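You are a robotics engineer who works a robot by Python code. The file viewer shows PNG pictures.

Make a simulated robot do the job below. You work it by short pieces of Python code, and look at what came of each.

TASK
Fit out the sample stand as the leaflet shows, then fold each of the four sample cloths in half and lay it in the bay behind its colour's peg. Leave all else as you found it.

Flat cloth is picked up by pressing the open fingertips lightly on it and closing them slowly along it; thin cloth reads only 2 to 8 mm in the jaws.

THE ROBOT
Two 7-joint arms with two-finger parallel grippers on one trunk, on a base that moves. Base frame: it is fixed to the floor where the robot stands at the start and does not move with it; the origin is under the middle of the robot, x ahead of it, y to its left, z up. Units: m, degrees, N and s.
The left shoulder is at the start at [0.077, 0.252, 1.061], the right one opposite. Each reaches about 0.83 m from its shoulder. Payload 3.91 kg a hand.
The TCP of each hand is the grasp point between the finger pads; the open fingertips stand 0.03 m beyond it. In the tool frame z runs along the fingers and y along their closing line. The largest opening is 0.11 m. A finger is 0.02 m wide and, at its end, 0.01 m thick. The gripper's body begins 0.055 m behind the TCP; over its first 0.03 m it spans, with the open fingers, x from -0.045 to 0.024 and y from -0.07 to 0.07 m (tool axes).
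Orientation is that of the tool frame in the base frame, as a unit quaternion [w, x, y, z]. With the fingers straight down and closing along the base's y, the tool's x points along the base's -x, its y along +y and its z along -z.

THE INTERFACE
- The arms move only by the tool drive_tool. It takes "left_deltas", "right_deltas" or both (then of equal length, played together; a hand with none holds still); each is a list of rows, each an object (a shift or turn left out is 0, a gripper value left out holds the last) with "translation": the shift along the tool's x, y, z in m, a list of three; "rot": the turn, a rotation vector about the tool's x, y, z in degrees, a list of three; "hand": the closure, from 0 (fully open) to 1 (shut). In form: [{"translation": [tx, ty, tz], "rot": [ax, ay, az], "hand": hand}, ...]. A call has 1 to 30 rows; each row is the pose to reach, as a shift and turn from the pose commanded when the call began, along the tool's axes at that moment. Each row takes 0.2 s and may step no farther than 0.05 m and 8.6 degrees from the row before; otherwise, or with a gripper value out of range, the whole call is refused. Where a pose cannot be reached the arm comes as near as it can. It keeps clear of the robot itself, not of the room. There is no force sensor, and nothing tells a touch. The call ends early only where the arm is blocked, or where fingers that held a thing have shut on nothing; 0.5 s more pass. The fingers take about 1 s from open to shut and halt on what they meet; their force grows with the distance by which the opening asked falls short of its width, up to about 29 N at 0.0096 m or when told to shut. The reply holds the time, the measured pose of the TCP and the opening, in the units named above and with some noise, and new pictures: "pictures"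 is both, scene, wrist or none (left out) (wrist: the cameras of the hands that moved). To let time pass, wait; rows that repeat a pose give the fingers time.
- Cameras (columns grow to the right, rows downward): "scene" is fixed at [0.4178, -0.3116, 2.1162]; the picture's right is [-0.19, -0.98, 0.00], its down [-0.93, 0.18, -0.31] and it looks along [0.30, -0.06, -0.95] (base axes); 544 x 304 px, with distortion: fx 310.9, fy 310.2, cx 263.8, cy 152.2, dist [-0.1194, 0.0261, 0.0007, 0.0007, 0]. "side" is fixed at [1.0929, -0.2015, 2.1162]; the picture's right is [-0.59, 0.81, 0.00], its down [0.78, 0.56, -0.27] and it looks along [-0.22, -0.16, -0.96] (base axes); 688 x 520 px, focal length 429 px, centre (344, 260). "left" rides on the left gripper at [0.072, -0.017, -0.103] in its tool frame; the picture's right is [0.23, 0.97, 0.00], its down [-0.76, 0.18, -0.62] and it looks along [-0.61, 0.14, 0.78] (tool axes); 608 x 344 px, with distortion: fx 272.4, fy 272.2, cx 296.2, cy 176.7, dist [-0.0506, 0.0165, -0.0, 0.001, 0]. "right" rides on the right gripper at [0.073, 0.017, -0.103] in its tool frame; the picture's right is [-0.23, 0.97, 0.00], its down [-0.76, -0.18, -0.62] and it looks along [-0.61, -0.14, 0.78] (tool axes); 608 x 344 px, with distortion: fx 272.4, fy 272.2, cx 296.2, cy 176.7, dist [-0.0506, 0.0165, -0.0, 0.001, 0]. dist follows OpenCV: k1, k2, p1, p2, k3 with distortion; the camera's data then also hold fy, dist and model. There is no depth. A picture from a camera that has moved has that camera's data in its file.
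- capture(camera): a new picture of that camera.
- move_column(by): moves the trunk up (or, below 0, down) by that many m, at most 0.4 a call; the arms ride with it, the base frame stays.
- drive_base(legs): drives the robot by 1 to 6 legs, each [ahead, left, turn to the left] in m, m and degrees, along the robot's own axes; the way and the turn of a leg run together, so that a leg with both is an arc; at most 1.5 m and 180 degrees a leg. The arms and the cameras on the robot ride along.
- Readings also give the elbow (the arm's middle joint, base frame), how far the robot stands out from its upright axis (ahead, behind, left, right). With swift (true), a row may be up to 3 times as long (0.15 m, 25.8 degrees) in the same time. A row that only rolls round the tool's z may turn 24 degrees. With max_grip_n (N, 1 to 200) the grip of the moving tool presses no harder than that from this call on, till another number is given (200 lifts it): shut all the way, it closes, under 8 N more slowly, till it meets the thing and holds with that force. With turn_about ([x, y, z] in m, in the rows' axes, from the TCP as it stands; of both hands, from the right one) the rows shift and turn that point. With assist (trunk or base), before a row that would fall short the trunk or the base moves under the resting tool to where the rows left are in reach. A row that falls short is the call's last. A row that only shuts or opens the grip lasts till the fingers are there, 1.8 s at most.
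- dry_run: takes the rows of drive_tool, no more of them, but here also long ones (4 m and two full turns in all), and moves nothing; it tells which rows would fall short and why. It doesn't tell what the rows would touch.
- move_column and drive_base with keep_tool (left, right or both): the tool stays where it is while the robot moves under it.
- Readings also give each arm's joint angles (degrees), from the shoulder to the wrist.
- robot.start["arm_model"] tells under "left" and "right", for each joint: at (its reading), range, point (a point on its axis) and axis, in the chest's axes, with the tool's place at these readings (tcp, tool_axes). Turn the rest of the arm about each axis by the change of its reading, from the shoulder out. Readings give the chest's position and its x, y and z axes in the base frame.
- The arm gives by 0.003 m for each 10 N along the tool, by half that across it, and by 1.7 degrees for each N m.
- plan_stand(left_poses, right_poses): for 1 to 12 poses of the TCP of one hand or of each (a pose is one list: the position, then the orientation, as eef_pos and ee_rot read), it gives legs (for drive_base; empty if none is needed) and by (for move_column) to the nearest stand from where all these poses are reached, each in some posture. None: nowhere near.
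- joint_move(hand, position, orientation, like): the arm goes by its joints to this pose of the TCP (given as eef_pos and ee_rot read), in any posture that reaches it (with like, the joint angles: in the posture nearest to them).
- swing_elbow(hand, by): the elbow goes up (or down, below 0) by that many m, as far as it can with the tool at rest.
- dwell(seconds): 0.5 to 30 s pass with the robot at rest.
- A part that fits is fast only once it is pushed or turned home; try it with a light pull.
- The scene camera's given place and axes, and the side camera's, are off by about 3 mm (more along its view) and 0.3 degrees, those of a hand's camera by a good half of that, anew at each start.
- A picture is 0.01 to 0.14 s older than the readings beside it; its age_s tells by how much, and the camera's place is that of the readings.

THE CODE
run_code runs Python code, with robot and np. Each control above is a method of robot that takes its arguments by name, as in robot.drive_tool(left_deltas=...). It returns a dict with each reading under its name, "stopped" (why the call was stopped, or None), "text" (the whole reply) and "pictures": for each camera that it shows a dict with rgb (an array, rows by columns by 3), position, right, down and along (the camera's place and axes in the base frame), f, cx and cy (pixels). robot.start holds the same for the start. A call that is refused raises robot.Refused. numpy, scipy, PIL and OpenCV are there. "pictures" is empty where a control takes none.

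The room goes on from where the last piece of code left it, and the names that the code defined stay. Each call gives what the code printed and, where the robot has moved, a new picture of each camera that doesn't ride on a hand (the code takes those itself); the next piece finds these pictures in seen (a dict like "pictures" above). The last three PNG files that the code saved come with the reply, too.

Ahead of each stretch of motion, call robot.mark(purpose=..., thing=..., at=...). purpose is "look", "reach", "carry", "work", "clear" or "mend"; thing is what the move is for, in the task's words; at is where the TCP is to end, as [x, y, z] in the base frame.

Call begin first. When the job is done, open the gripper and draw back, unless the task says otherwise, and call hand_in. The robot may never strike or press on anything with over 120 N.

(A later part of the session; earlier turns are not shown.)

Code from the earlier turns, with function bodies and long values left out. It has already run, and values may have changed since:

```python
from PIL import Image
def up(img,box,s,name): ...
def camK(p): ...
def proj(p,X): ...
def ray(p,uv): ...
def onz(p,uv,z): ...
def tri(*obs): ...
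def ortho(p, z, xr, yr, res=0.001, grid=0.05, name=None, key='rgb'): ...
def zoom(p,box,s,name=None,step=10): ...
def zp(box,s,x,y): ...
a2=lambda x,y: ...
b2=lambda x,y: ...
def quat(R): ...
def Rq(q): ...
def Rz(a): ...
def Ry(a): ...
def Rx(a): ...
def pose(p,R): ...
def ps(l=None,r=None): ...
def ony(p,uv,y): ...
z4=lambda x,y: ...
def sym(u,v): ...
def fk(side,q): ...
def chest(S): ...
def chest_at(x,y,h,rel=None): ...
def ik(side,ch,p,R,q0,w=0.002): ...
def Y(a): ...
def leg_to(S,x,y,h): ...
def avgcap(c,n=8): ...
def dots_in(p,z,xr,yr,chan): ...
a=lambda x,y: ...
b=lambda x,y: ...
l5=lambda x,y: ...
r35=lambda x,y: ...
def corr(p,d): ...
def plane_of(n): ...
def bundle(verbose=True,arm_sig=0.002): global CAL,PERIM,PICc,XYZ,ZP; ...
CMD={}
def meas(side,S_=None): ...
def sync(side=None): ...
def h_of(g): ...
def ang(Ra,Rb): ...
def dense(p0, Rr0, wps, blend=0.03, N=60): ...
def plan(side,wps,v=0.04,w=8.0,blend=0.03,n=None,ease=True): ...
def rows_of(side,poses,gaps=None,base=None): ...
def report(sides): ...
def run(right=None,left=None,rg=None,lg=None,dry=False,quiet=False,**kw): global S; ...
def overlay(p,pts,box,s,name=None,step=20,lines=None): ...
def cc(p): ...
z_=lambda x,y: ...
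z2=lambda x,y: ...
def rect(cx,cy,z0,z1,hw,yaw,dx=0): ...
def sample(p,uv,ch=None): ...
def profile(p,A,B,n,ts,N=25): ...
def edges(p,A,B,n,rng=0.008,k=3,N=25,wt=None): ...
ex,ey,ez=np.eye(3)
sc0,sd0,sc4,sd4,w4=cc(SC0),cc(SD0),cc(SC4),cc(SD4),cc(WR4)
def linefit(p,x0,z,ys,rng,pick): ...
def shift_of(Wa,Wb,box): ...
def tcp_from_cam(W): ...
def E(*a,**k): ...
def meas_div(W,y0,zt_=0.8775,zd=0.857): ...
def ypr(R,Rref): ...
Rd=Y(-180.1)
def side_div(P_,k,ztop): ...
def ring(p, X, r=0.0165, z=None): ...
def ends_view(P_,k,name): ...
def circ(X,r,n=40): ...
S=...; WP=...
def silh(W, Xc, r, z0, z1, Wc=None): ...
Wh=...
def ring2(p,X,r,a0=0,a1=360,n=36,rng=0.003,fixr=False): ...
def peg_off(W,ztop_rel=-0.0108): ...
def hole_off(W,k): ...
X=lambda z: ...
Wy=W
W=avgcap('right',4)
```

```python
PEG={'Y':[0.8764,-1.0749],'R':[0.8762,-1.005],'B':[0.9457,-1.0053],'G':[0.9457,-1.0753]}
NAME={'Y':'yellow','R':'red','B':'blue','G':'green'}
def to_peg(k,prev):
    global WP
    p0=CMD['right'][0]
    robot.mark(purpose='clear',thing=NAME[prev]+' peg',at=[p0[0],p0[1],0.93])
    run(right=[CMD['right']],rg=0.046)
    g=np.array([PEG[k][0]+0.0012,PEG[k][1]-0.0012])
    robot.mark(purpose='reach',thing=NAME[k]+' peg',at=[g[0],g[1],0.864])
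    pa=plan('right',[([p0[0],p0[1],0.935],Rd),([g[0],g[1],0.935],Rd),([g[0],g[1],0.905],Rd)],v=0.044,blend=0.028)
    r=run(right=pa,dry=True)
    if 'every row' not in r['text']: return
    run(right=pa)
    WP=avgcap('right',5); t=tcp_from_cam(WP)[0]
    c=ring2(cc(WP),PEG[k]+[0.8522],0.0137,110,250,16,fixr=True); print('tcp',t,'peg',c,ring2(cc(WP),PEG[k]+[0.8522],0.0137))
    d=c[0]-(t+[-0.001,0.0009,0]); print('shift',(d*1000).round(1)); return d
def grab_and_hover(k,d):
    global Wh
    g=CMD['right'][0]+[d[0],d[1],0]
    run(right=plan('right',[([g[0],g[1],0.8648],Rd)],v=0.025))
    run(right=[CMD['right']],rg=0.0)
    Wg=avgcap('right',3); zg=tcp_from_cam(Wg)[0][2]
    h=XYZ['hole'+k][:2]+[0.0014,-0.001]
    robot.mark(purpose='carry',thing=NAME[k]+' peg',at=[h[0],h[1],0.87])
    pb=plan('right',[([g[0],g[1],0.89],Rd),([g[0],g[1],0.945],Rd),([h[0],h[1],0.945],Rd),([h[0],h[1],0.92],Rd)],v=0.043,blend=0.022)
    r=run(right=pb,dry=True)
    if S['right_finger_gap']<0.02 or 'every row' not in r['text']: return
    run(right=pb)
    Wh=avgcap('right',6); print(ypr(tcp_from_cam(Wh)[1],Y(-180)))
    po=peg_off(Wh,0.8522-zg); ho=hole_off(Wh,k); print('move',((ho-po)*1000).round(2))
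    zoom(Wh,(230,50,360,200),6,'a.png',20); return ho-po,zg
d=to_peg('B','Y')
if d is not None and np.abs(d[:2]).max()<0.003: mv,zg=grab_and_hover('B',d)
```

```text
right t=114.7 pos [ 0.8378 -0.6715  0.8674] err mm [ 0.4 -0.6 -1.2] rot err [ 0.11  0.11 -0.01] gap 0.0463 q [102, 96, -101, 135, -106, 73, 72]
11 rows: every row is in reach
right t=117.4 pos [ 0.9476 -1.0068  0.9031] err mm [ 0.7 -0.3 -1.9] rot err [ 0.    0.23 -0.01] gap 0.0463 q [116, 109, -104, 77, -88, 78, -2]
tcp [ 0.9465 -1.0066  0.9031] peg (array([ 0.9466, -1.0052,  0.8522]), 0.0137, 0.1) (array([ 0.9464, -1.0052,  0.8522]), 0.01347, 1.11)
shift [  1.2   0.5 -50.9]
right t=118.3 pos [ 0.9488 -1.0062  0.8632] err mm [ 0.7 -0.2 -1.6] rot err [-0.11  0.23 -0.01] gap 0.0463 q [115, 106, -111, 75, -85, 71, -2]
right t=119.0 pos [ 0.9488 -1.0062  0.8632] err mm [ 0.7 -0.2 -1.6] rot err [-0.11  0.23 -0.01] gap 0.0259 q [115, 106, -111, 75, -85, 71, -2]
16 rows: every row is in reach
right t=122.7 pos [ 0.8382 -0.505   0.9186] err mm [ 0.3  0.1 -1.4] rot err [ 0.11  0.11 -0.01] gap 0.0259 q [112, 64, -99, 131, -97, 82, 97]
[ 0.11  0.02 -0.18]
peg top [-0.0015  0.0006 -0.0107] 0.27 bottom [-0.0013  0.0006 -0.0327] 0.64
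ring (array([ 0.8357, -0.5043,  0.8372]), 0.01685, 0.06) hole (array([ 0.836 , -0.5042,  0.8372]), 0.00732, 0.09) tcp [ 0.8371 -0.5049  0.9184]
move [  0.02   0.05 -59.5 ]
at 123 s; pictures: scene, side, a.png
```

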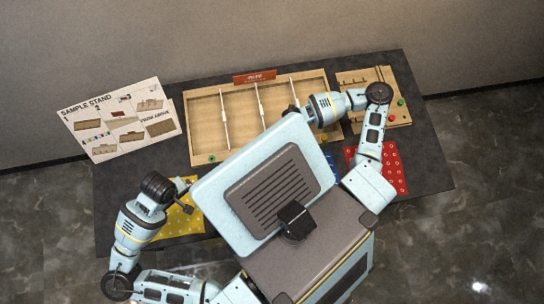

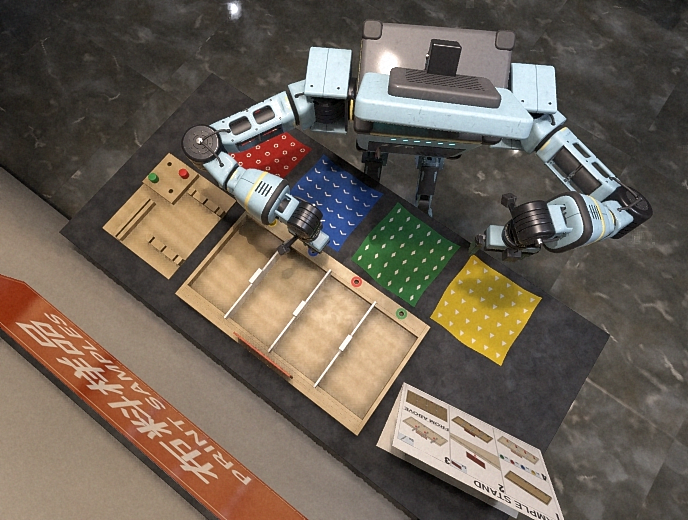

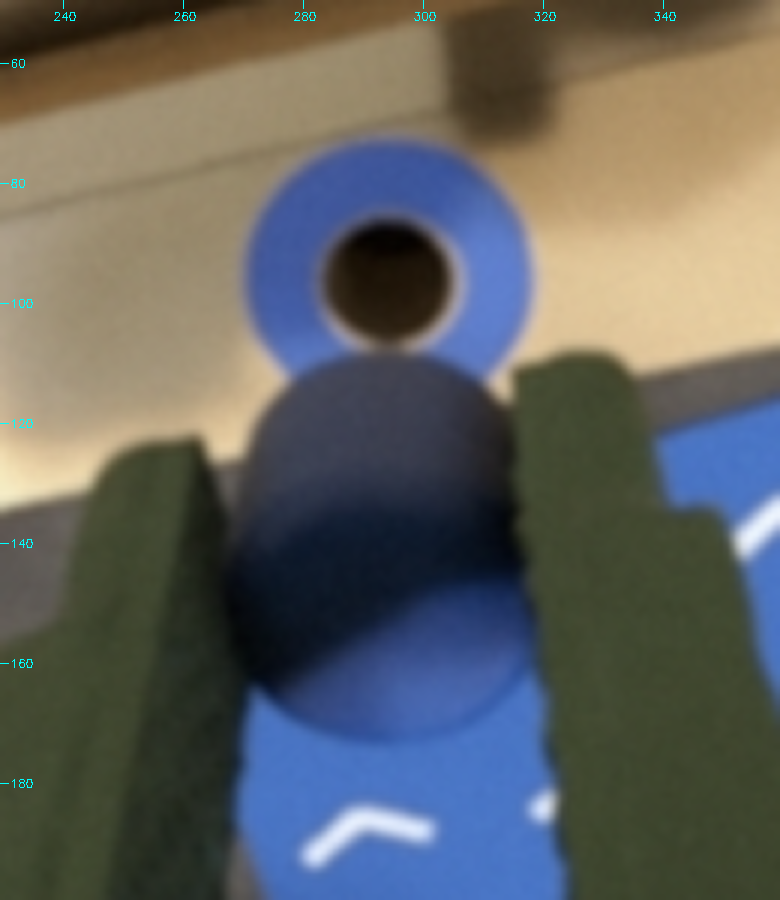

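```python
def insert_peg(k,mv,zg):
    g=CMD['right'][0]+[mv[0]+0.0002,mv[1],0]
    robot.mark(purpose='work',thing=NAME[k]+' peg',at=[g[0],g[1],0.87])
    X=lambda z:(np.array([g[0],g[1],z]),Rd)
    run(right=[X(z) for z in (0.912,0.902,0.894,0.887,0.881)])
    W=avgcap('right',3); t=tcp_from_cam(W)[0]; print(t); po=peg_off(W,0.8522-zg)
    if t[2]>0.882 or po[0]<-0.003: print('RESIST'); zoom(W,(230,50,360,200),6,'a.png',20); return False
    run(right=[X(z) for z in (0.875,0.870,0.865,0.860,0.857)])
    W1=avgcap('right',3); t1=tcp_from_cam(W1)[0]; print(t1); peg_off(W1,0.8596-t1[2])
    run(right=[X(z) for z in (t1[2]-0.004,t1[2],t1[2]+0.0027,t1[2]+0.0027)])
    W2=avgcap('right',3); t2=tcp_from_cam(W2)[0]; print(t2,'rise mm',round((t2[2]-t1[2])*1000,2)); peg_off(W2,0.8596-t2[2])
    Image.fromarray(np.hstack([zoom(W1,(230,60,360,200),5,None,20),zoom(W2,(230,60,360,200),5,None,20)])).save('a.png')
    return t2[2]-t1[2]<0.0006
ok=insert_peg('B',mv,zg); print(ok)
```

```text
right t=124.0 pos [ 0.8384 -0.5048  0.8812] err mm [0.3 0.3 0.2] rot err [-0.   -0.11 -0.01] gap 0.0259 q [108, 64, -101, 129, -103, 79, 97]
[ 0.8373 -0.5045  0.8812]
peg top [-0.0014  0.0005 -0.0107] 0.27 bottom [-0.0008  0.0006 -0.0327] 0.1
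right t=125.4 pos [ 0.8383 -0.5049  0.8688] err mm [ 0.2  0.2 11.8] rot err [ 0.11 -0.34 -0.01] gap 0.0263 q [106, 63, -101, 128, -105, 78, 97]
[ 0.8373 -0.5045  0.8686]
peg top [-0.0015  0.0006 -0.009 ] 0.52 bottom [ 0.0018 -0.0009 -0.031 ] 0.71
right t=126.2 pos [ 0.8386 -0.5049  0.8688] err mm [ 0.5  0.2 -2.5] rot err [ 0.    0.11 -0.01] gap 0.0261 q [106, 63, -101, 128, -105, 78, 97]
[ 0.8375 -0.5044  0.8685] rise mm -0.05
peg top [-0.0015  0.0007 -0.0089] 0.49 bottom [-0.0012  0.0013 -0.0309] 1.75
True
at 126 s; pictures: scene, side, a.png
```

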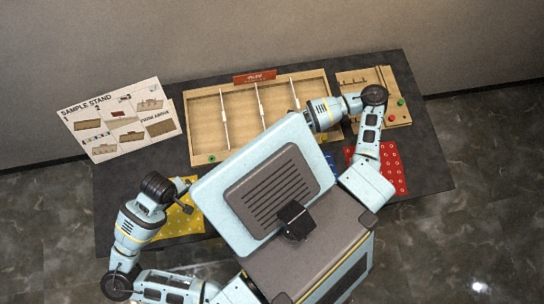

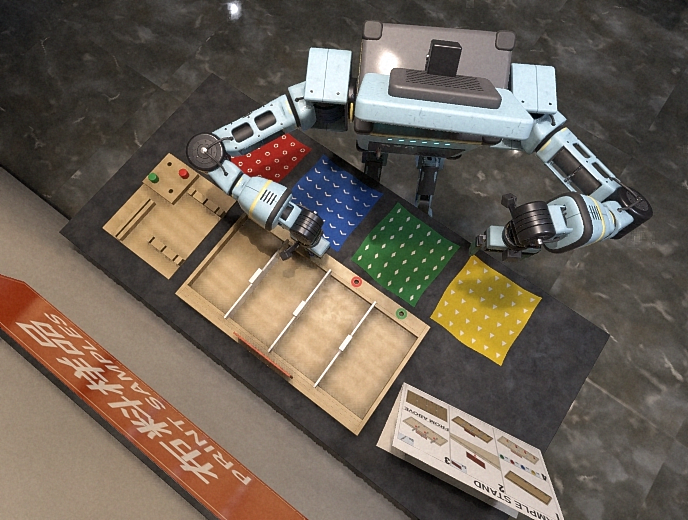

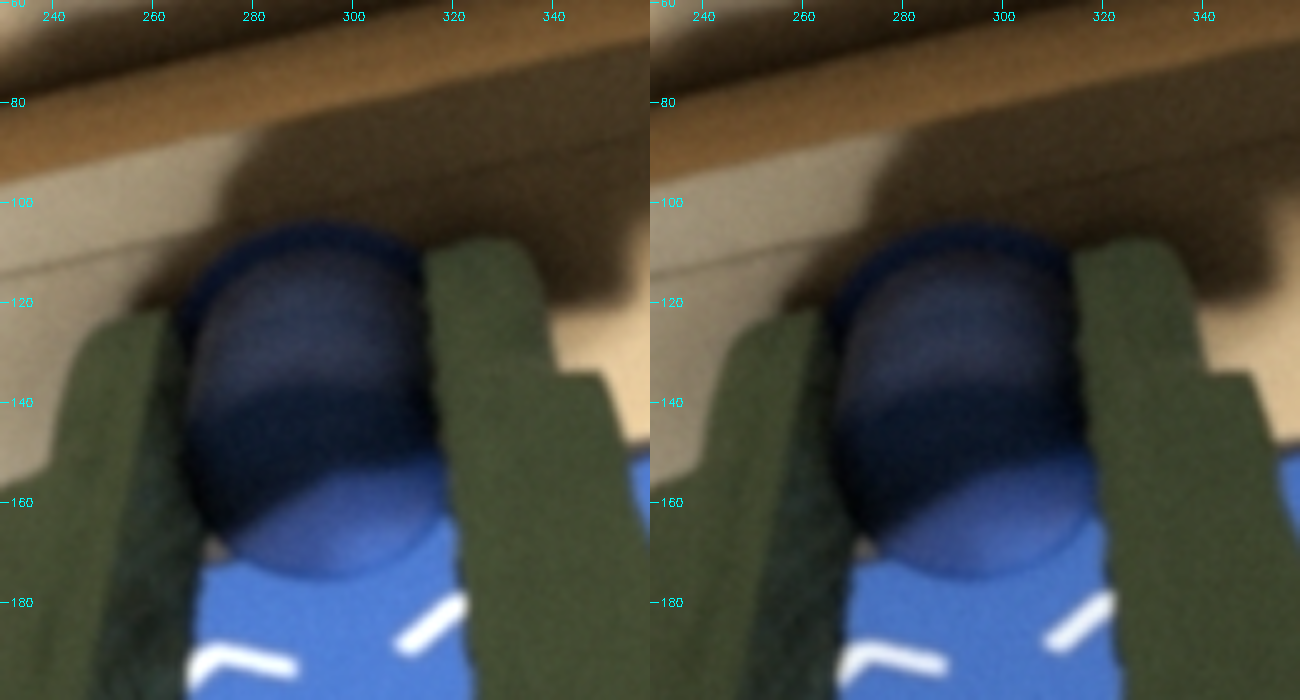

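```python
W=avgcap('right',12); print(tcp_from_cam(W)[0]); w=cc(W)
print(proj(w,XYZ['holeY']))
o=ring2(w,[0.8352,-0.6694,0.8371],0.017,20,170,24,fixr=True,rng=0.002); print('ring',o)
for z in (0.857,0.859,0.861): print(z,ring2(w,[0.8352,-0.6694,z],0.0137,190,350,24,fixr=True))
u,v=np.round(proj(w,[0.8352,-0.6694,0.848])[0]).astype(int); box=(u-35,v-32,min(608,u+35),v+32)
L=[(circ([o[0][0],o[0][1],z],r),c) for z,r,c in ((0.8371,0.017,(0,255,255)),(0.8371,0.0137,(255,0,255)),(0.8591,0.0137,(255,0,255)))]
Image.fromarray(np.hstack([overlay(w,{},box,10,None,10,lines=L),zoom(W,box,10,None,10)])).save('a.png')
```

```text
[ 0.8375 -0.5044  0.8685]
[[621.6666  65.4427]]
ring (array([ 0.8344, -0.6714,  0.8371]), 0.017, 0.48)
0.857 (array([ 0.8316, -0.6695,  0.857 ]), 0.0137, 1.35)
0.859 (array([ 0.833 , -0.6686,  0.859 ]), 0.0137, 1.48)
0.861 (array([ 0.8311, -0.6733,  0.861 ]), 0.0137, 1.73)
Traceback (most recent call last):
  File "code66", line 8, in <module>
    Image.fromarray(np.hstack([overlay(w,{},box,10,None,10,lines=L),zoom(W,box,10,None,10)])).save('a.png')
                               ~~~~~~~^^^^^^^^^^^^^^^^^^^^^^^^^^^^^
  File "code15", line 7, in overlay
    im=zoom(p,box,s,None,step)
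  File "code3", line 52, in zoom
    im=cv2.resize(img[y0:y1,x0:x1],None,fx=s,fy=s,interpolation=cv2.INTER_CUBIC)
cv2.error: OpenCV(4.12.0) /io/opencv/modules/imgproc/src/resize.cpp:4208: error: (-215:Assertion failed) !ssize.empty() in function 'resize'
at 126 s; pictures: none, as the robot has not moved
```

```python
p0=CMD['right'][0]
run(right=[(p0+[0,0,0.0015],Rd)]*2)
W3=avgcap('right',3); t=tcp_from_cam(W3)[0]; print(t,shift_of(W,W3,(275,135,312,185)), shift_of(W,W3,(200,70,270,110)))
```

```text
right t=126.7 pos [ 0.8385 -0.5049  0.8695] err mm [ 0.4  0.2 -3.3] rot err [-0.   -0.11 -0.01] gap 0.0261 q [106, 63, -101, 128, -105, 78, 98]
[ 0.8374 -0.5044  0.8696] [ 0.   -0.08] [-0.21 -0.42]
at 127 s; pictures: scene, side
```

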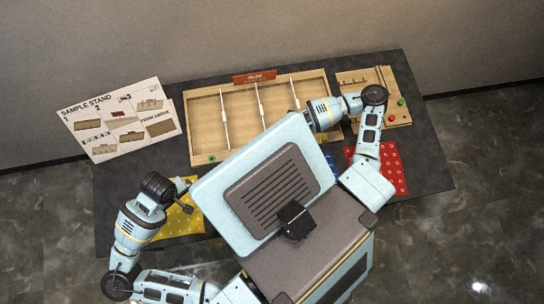

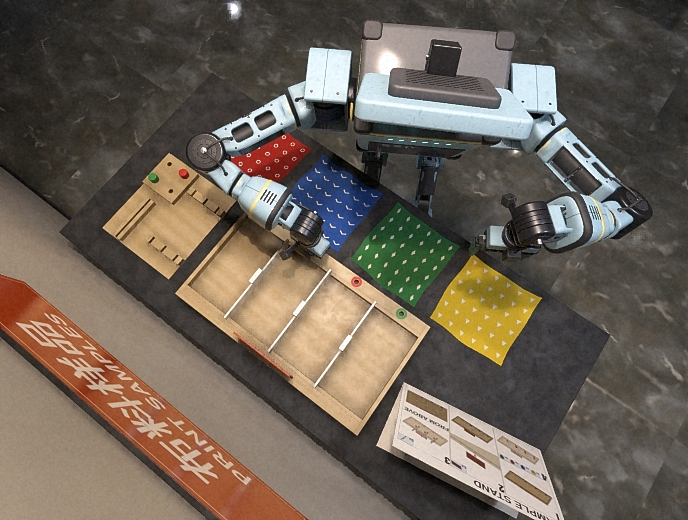

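```python
robot.mark(purpose='mend',thing='blue peg',at=[p0[0],p0[1],0.87])
X=lambda z:(np.array([p0[0],p0[1],z]),Rd)
run(right=[X(z) for z in (0.878,0.887,0.896,0.902)])
W=avgcap('right',4); t=tcp_from_cam(W)[0]; print(t); po=peg_off(W,-0.009)
print(ring2(cc(W),XYZ['holeB'],0.0169,-100,90,24,fixr=True), t+po)
zoom(W,(230,50,360,200),6,'a.png',20);
```

```text
right t=127.9 pos [ 0.8382 -0.5047  0.9006] err mm [ 0.1  0.4 -1.4] rot err [ 0.    0.11 -0.01] gap 0.0261 q [109, 64, -99, 130, -100, 81, 97]
[ 0.837  -0.5046  0.9004]
peg top [-0.0016  0.0006 -0.009 ] 0.54 bottom [-0.0011  0.0005 -0.031 ] 0.2
(array([ 0.8357, -0.504 ,  0.8372]), 0.0169, 0.08) [ 0.8357 -0.504   0.8804]
at 128 s; pictures: scene, side, a.png
```

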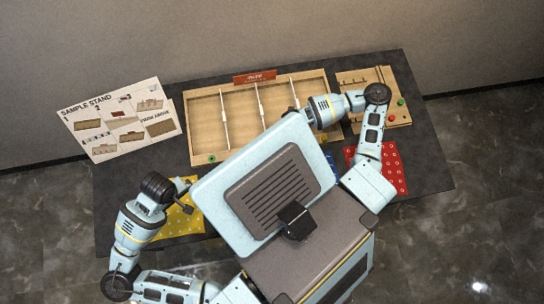

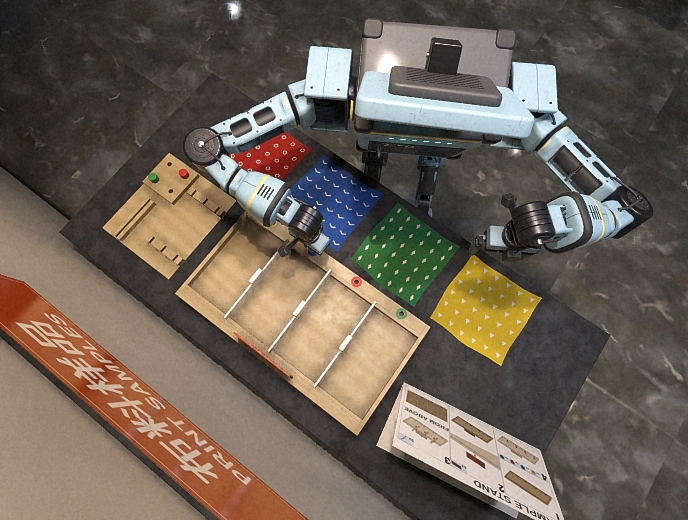

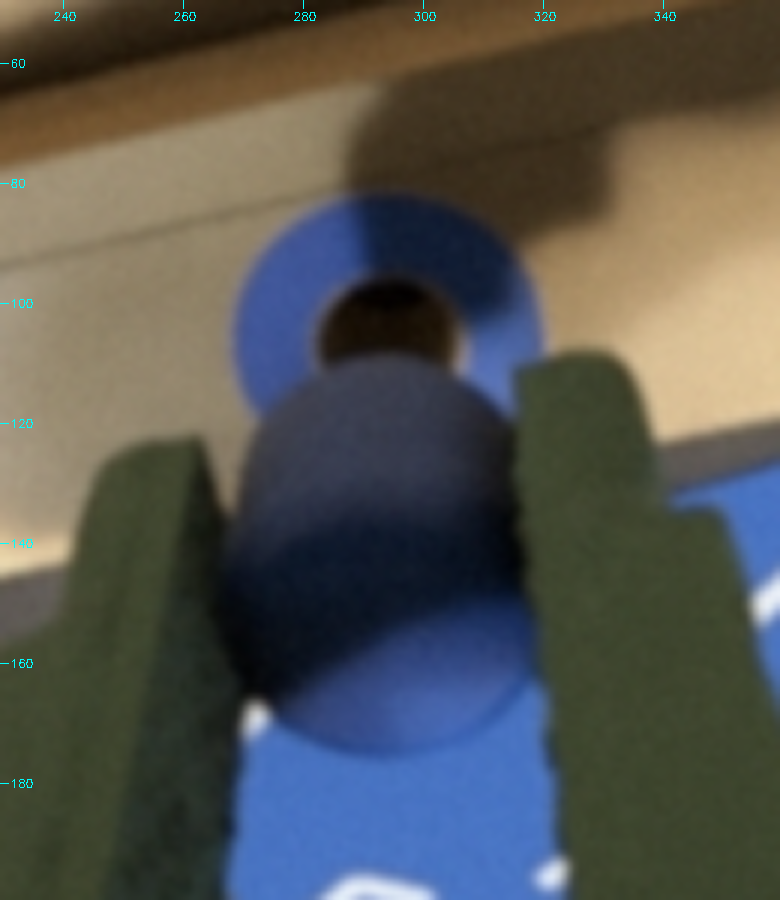

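```python
robot.mark(purpose='work',thing='blue peg',at=[p0[0],p0[1],0.8686])
run(right=[X(z) for z in (0.895,0.888,0.881,0.874,0.868,0.863,0.859)])
W1=avgcap('right',3); t1=tcp_from_cam(W1)[0]; print(t1); peg_off(W1,0.8596-t1[2])
run(right=[X(z) for z in (t1[2]-0.003,t1[2]+0.0024,t1[2]+0.0024)])
W2=avgcap('right',3); t2=tcp_from_cam(W2)[0]; print(t2,'rise mm',round((t2[2]-t1[2])*1000,2))
if t1[2]<0.8692 and t2[2]-t1[2]<0.0005:
    d=to_peg('R','B')
    if d is not None and np.abs(d[:2]).max()<0.003: mv,zg=grab_and_hover('R',d)
    zoom(Wh,(0,0,608,240),2.4,'b.png',50)
```

```text
right t=129.5 pos [ 0.8387 -0.5046  0.8686] err mm [0.6 0.5 9.6] rot err [-0.   -0.11 -0.01] gap 0.0261 q [105, 63, -101, 128, -105, 78, 97]
[ 0.8374 -0.5044  0.8686]
peg top [-0.0015  0.0006 -0.009 ] 0.49 bottom [ 0.0017 -0.0004 -0.031 ] 0.79
right t=130.3 pos [ 0.8387 -0.5048  0.8686] err mm [ 0.6  0.3 -2.4] rot err [ 0.11 -0.11 -0.01] gap 0.0261 q [105, 63, -100, 128, -105, 78, 97]
[ 0.8374 -0.5045  0.8686] rise mm -0.02
right t=131.0 pos [ 0.8383 -0.505   0.8696] err mm [ 0.2  0.1 -1.4] rot err [ 0.11 -0.11 -0.01] gap 0.0461 q [105, 63, -100, 128, -105, 78, 97]
15 rows: every row is in reach
right t=134.5 pos [ 0.8783 -1.006   0.903 ] err mm [ 0.9  0.2 -2. ] rot err [0.   0.11 0.1 ] gap 0.0461 q [114, 121, -102, 92, -91, 78, 1]
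tcp [ 0.877  -1.0057  0.903 ] peg (array([ 0.8763, -1.0046,  0.8522]), 0.0137, 0.12) (array([ 0.876 , -1.0046,  0.8522]), 0.01346, 1.11)
shift [  0.3   0.2 -50.8]
right t=135.5 pos [ 0.878  -1.0056  0.8638] err mm [ 0.3  0.4 -1. ] rot err [ 0.    0.   -0.01] gap 0.0461 q [116, 120, -110, 90, -91, 72, 1]
right t=136.0 pos [ 0.8785 -1.0061  0.8636] err mm [ 0.8 -0.1 -1.2] rot err [ 0.    0.   -0.01] gap 0.0259 q [116, 120, -110, 90, -91, 72, 1]
19 rows: every row is in reach
right t=140.4 pos [ 0.8388 -0.3393  0.918 ] err mm [-0.1  0.2 -2. ] rot err [ 0.11 -0.11 -0.01] gap 0.0259 q [110, 34, -95, 108, -95, 84, 105]
[ 0.12 -0.11 -0.14]
peg top [-0.0013  0.0011 -0.0112] 0.13 bottom [-0.0011  0.0006 -0.0332] 0.65
ring (array([ 0.8365, -0.3383,  0.8371]), 0.01682, 0.09) hole (array([ 0.8367, -0.3382,  0.8371]), 0.00731, 0.08) tcp [ 0.8374 -0.3391  0.918 ]
move [  0.21   0.02 -58.7 ]
at 140 s; pictures: scene, side, a.png, b.png
```

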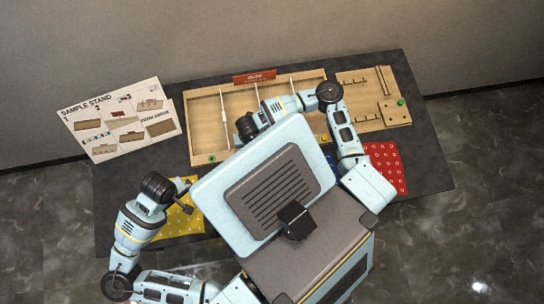

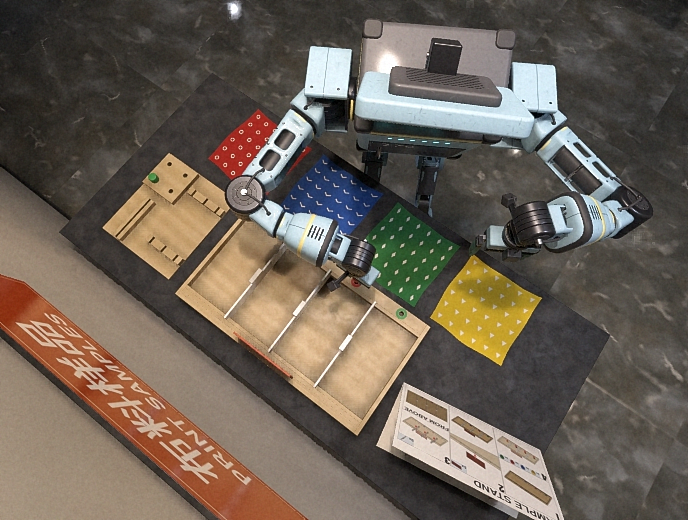

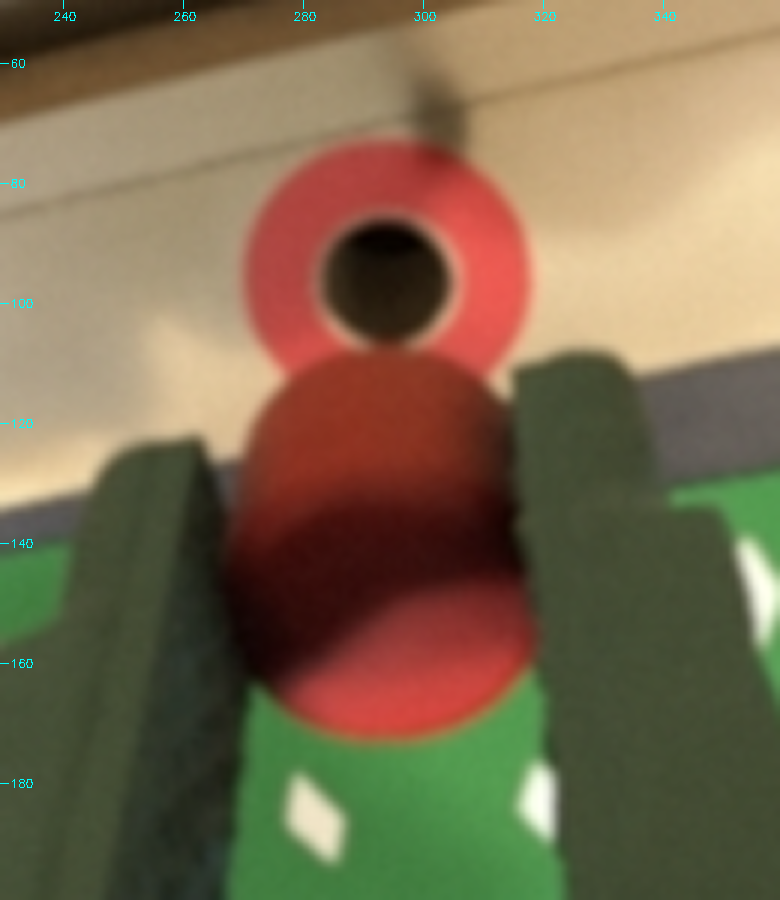

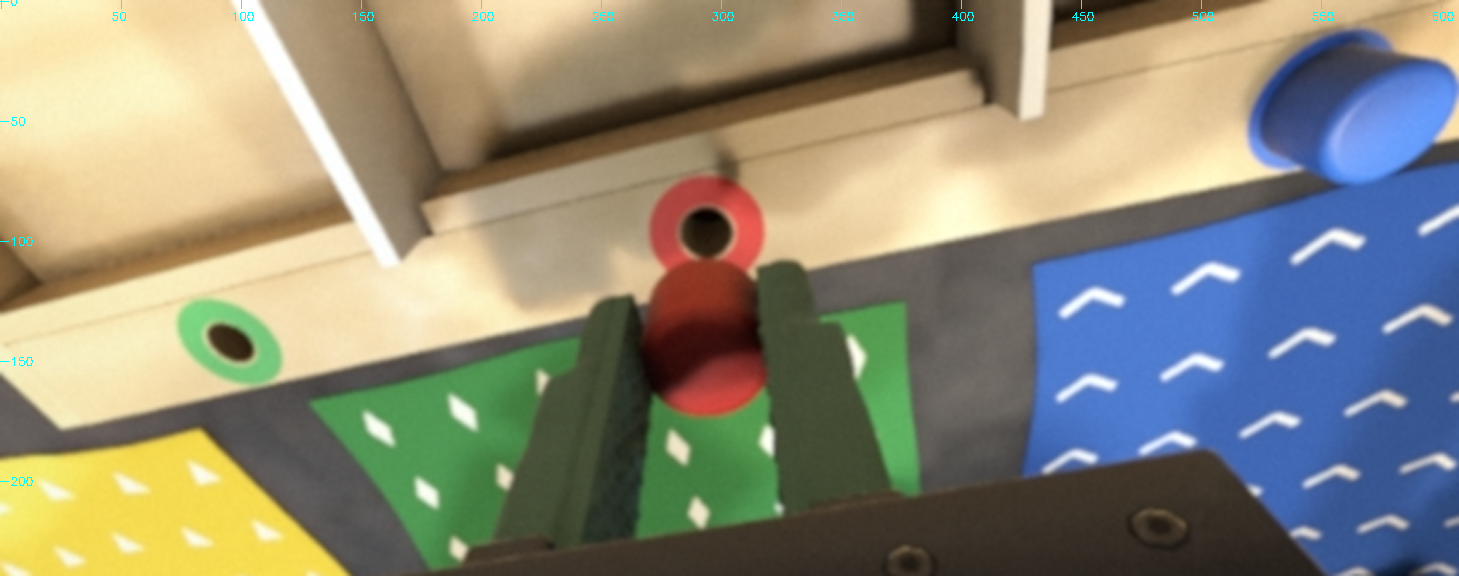

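```python
w=cc(Wh); o=ring2(w,XYZ['holeB'],0.0169,20,150,24,fixr=True,rng=0.002); print('ring',o)
box=(510,0,608,90); L=[(circ([o[0][0],o[0][1],z],r),c) for z,r,c in ((0.8371,0.0169,(0,255,255)),(0.8371,0.0137,(255,0,255)),(0.8591,0.0137,(255,0,255)))]
Image.fromarray(np.hstack([overlay(w,{},box,7,None,10,lines=L),zoom(Wh,box,7,None,10)])).save('c.png')
def insert_peg(k,mv,zg):
    sag=CMD['right'][0][2]-tcp_from_cam(Wh)[0][2]
    g=CMD['right'][0]+[mv[0]+0.0002,mv[1],0]
    robot.mark(purpose='work',thing=NAME[k]+' peg',at=[g[0],g[1],0.87])
    X=lambda z:(np.array([g[0],g[1],z+sag]),Rd)
    run(right=[X(z) for z in (0.911,0.901,0.893,0.886,0.880)])
    W=avgcap('right',3); t=tcp_from_cam(W)[0]; print(t); po=peg_off(W,0.8522-zg)
    if t[2]>0.8828 or po[0]<-0.003: print('RESIST'); zoom(W,(230,50,360,200),6,'a.png',20); return False
    run(right=[X(z) for z in (0.874,0.868,0.863,0.859)])
    W1=avgcap('right',3); t1=tcp_from_cam(W1)[0]; print(t1); peg_off(W1,0.8596-t1[2])
    run(right=[X(z) for z in (t1[2]-0.004,t1[2]+0.001,t1[2]+0.001)])
    W2=avgcap('right',3); t2=tcp_from_cam(W2)[0]; print(t2,'rise mm',round((t2[2]-t1[2])*1000,2))
    Image.fromarray(np.hstack([zoom(W1,(230,60,360,200),5,None,20),zoom(W2,(230,60,360,200),5,None,20)])).save('b.png')
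    return t2[2]-t1[2]<0.0005 and t1[2]<0.872
ok=insert_peg('R',mv,zg); print(ok)
if ok:
    d=to_peg('G','R')
    if d is not None and np.abs(d[:2]).max()<0.003: mv,zg=grab_and_hover('G',d)
```

```text
ring (array([ 0.8357, -0.5052,  0.8372]), 0.0169, 0.05)
right t=141.7 pos [ 0.8393 -0.339   0.8821] err mm [-0.1  0.4  0.1] rot err [ 0.11 -0.   -0.01] gap 0.0259 q [107, 34, -97, 107, -99, 81, 104]
[ 0.8381 -0.3387  0.882 ]
peg top [-0.0012  0.0009 -0.0112] 0.46 bottom [-0.0007  0.0007 -0.0332] 0.13
right t=142.7 pos [ 0.839  -0.339   0.8707] err mm [-0.4  0.4  9.7] rot err [ 0.11 -0.11  0.1 ] gap 0.0259 q [105, 34, -97, 106, -100, 80, 104]
[ 0.838  -0.3385  0.8706]
peg top [-0.0011  0.0006 -0.011 ] 0.12 bottom [-0.001   0.0008 -0.033 ] 1.11
right t=143.5 pos [ 0.8391 -0.3392  0.8708] err mm [-0.3  0.2 -2.8] rot err [ 0.23 -0.   -0.01] gap 0.0259 q [105, 34, -97, 106, -101, 80, 104]
[ 0.838  -0.3389  0.8707] rise mm 0.08
True
right t=144.3 pos [ 0.8393 -0.3393  0.8719] err mm [-0.1  0.1 -1.7] rot err [-0.23  0.   -0.01] gap 0.0461 q [106, 34, -97, 106, -100, 81, 104]
20 rows: every row is in reach
right t=148.8 pos [ 0.9475 -1.0769  0.9039] err mm [ 0.6 -0.4 -1.1] rot err [0.   0.11 0.1 ] gap 0.0461 q [112, 105, -104, 59, -81, 77, -17]
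tcp [ 0.9463 -1.0765  0.9038] peg (array([ 0.9464, -1.075 ,  0.8522]), 0.0137, 0.1) (array([ 0.9462, -1.075 ,  0.8522]), 0.01351, 1.01)
shift [  1.2   0.6 -51.6]
right t=149.8 pos [ 0.9484 -1.0761  0.8632] err mm [ 0.3 -0.2 -1.6] rot err [ 0.    0.11 -0.01] gap 0.0461 q [116, 103, -115, 56, -77, 70, -18]
right t=150.6 pos [ 0.9483 -1.076   0.8633] err mm [ 0.2 -0.1 -1.5] rot err [ 0.    0.   -0.01] gap 0.0259 q [116, 103, -115, 56, -77, 70, -18]
25 rows: every row is in reach
right t=156.7 pos [ 0.8399 -0.1747  0.9183] err mm [ 0.3 -0.9 -1.7] rot err [ 0.    0.   -0.01] gap 0.0259 q [110, 6, -93, 71, -93, 85, 96]
[ 0.08 -0.02 -0.13]
peg top [-0.0013  0.0008 -0.011 ] 0.8 bottom [-0.001   0.0006 -0.033 ] 0.42
ring (array([ 0.8369, -0.1721,  0.837 ]), 0.01687, 0.66) hole (array([ 0.8371, -0.172 ,  0.837 ]), 0.00724, 0.18) tcp [ 0.8386 -0.1745  0.9181]
move [ -0.57   1.7  -59.11]
at 157 s; pictures: scene, side, c.png, b.png, a.png
```

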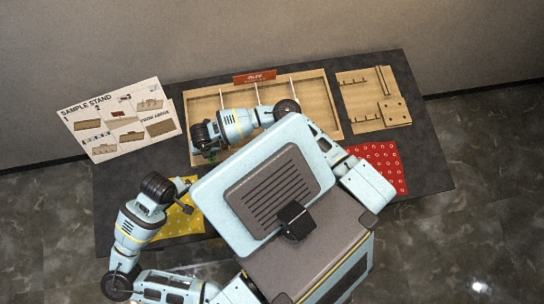

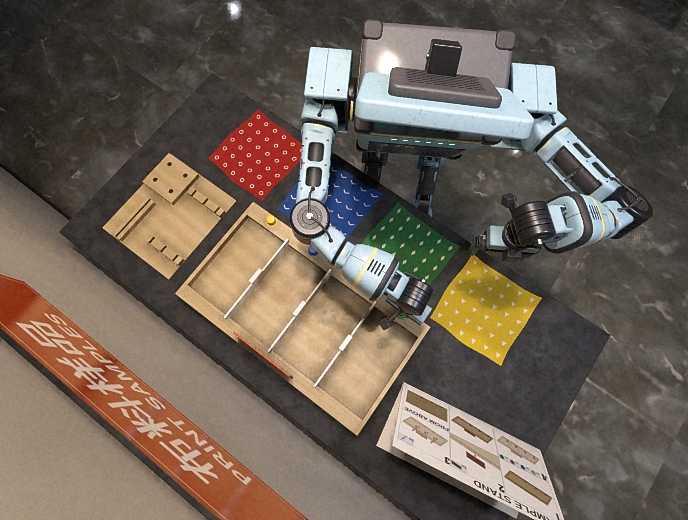

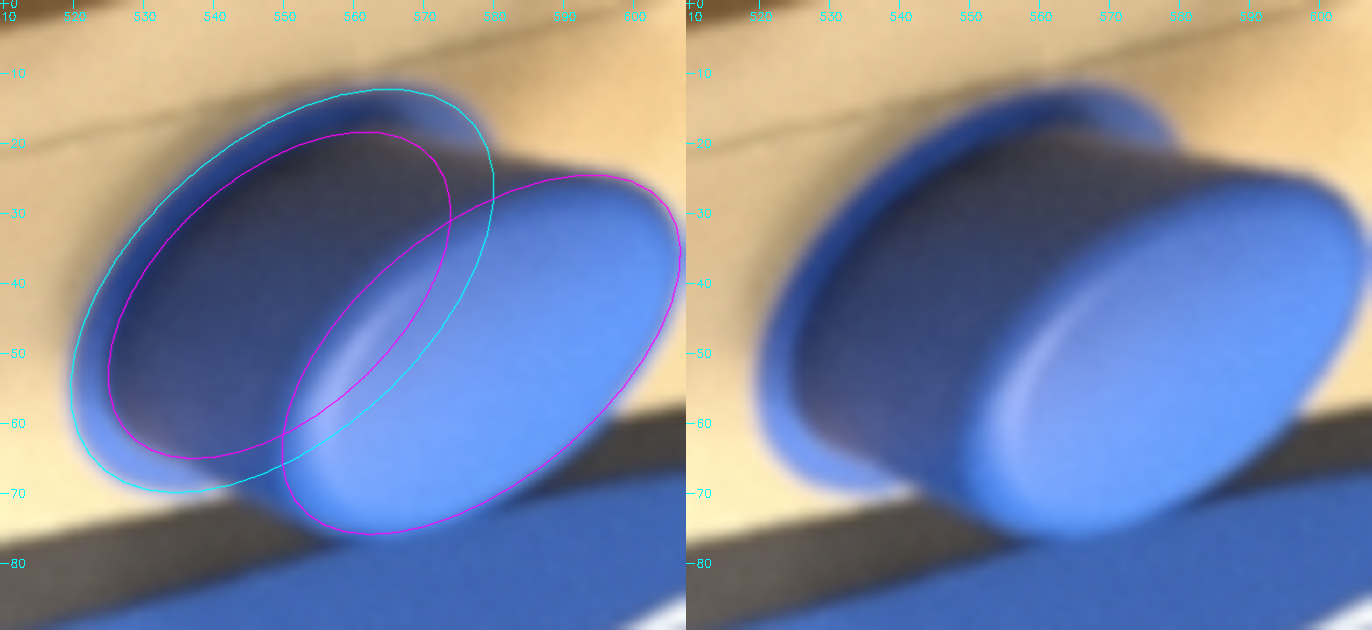

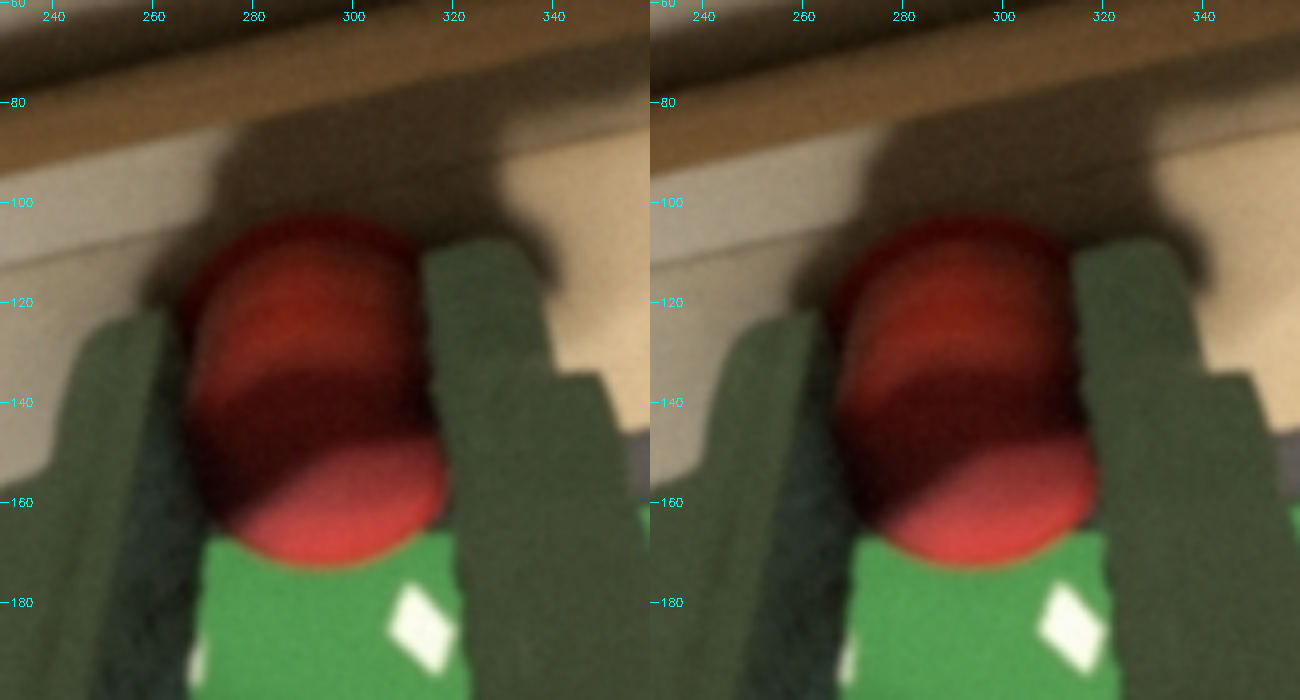

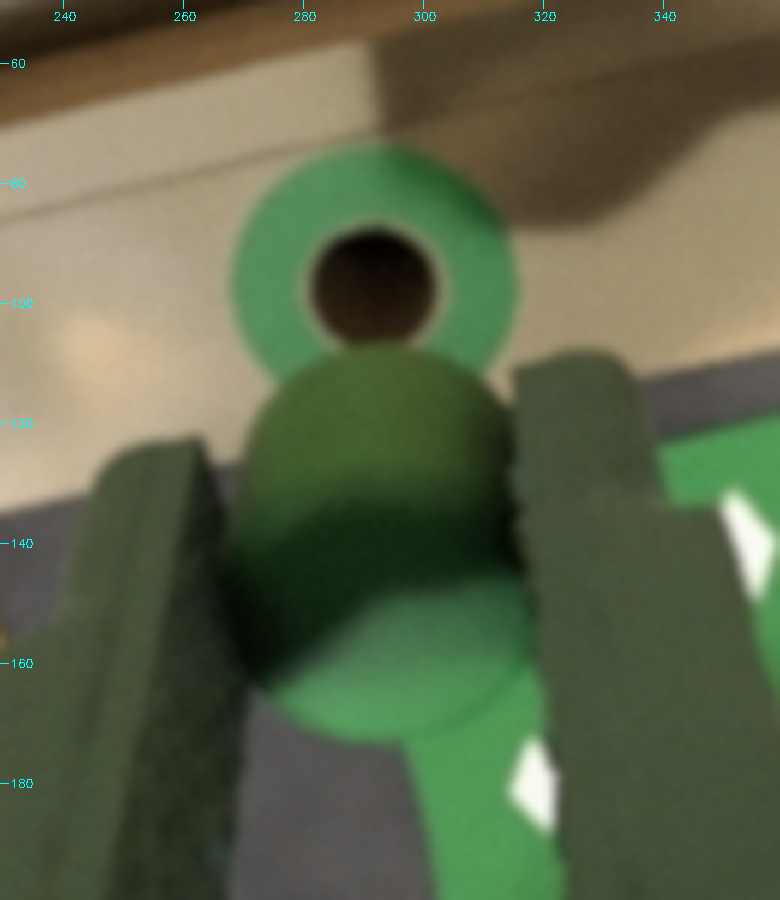

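```python
ok=insert_peg('G',mv,zg); print(ok)
```

```text
right t=158.1 pos [ 0.8395 -0.1728  0.8821] err mm [ 0.3 -0.7  0.2] rot err [ 0.11 -0.11 -0.01] gap 0.0259 q [107, 5, -95, 69, -95, 82, 96]
[ 0.8383 -0.1725  0.8819]
peg top [-0.0011  0.001  -0.011 ] 0.61 bottom [-0.0006  0.0007 -0.033 ] 0.07
right t=159.1 pos [ 0.8394 -0.1725  0.8701] err mm [ 0.2 -0.4  9.2] rot err [-0.   -0.11 -0.01] gap 0.0259 q [106, 4, -96, 68, -96, 81, 95]
[ 0.8381 -0.1722  0.8704]
peg top [-0.0011  0.0009 -0.0108] 0.69 bottom [-0.001   0.0009 -0.0328] 0.54
right t=159.9 pos [ 0.8395 -0.1725  0.8701] err mm [ 0.3 -0.4 -3.2] rot err [0.  0.  0.1] gap 0.0259 q [106, 4, -95, 68, -96, 81, 95]
[ 0.8381 -0.1722  0.8704] rise mm 0.06
True
at 160 s; pictures: scene, side, b.png
```

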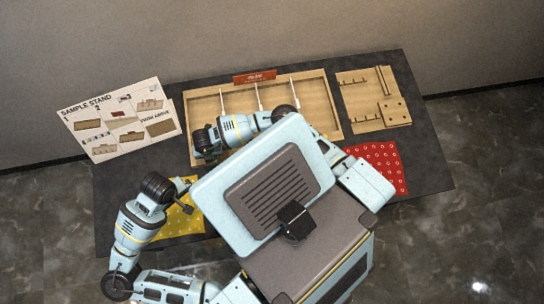

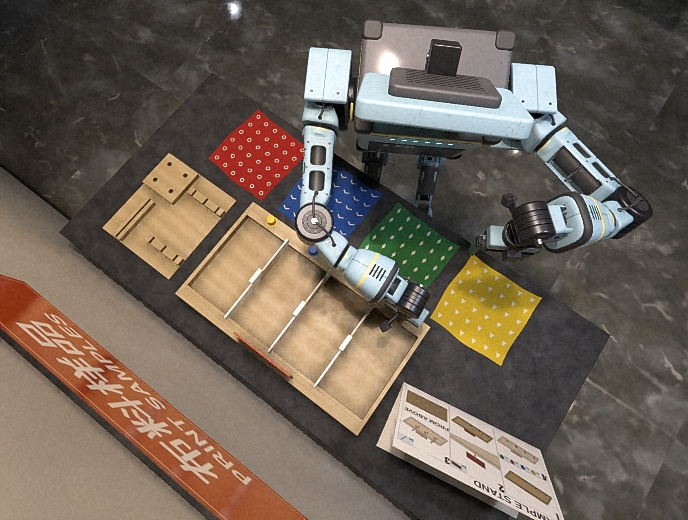

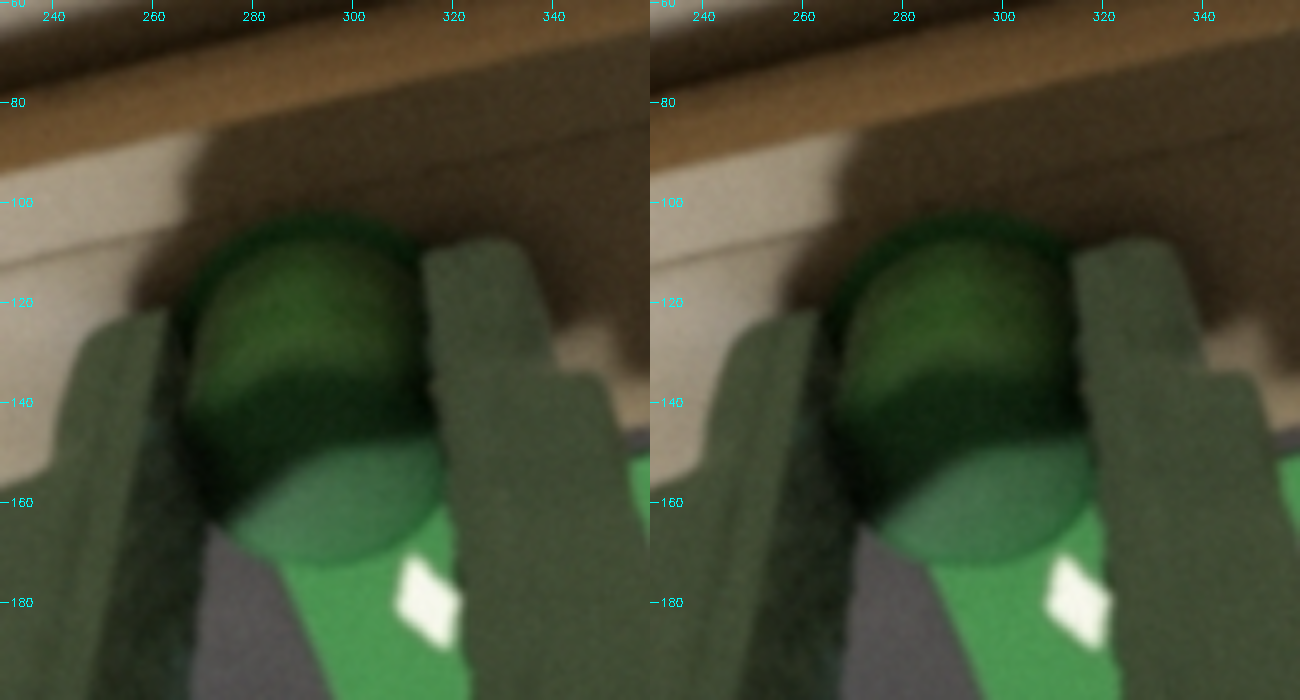

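```python
wl=PICc['WL0']
im=ortho(wl,0.802,(0.52,0.82),(-0.13,0.18),res=0.00025,grid=0,name='a.png')
ts=np.linspace(-0.015,0.015,301)
import matplotlib; matplotlib.use('Agg'); import matplotlib.pyplot as plt
fig,ax=plt.subplots(2,1,figsize=(12,8))
xs=np.arange(0.545,0.795,0.002); off=[]
for x in xs:
    pr=profile(wl,[x-0.001,0.152,0.802],[x+0.001,0.152,0.802],ey,ts,5); g=np.clip(-np.gradient(pr[:,0]),0,None); g=np.where(g>0.3*g.max(),g,0); off.append((g*ts).sum()/g.sum())
ax[0].plot(xs,np.array(off)*1000,'.-'); ax[0].grid()
ys=np.arange(-0.095,0.15,0.002); off=[]
for y in ys:
    pr=profile(wl,[0.793,y-0.001,0.802],[0.793,y+0.001,0.802],ex,ts,5); g=np.clip(-np.gradient(pr[:,0]),0,None); g=np.where(g>0.3*g.max(),g,0); off.append((g*ts).sum()/g.sum())
ax[1].plot(ys,np.array(off)*1000,'.-'); ax[1].grid(); fig.savefig('b.png')
for n,u,v in (('topR',(156.5,75.5),(392,445.5)),('botR',(182,133),(404,382)),('botL',(95,163.5),(540,449)),('backR',(171,98),(376,445.5))):
    print(n,tri((sc0,u),(sd0,v)))
print('legs',onz(sc0,(118,250),0),onz(sc0,(386,207),0),onz(sc0,(160,250),0))
print(onz(PICc['WL0'],(508,211),0.0), ray(PICc['WL0'],(580,325)))
```

```text
Traceback (most recent call last):
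  File "code72", line 5, in <module>
    import matplotlib; matplotlib.use('Agg'); import matplotlib.pyplot as plt
    ^^^^^^^^^^^^^^^^^
ModuleNotFoundError: No module named 'matplotlib'
at 160 s; pictures: a.png
```

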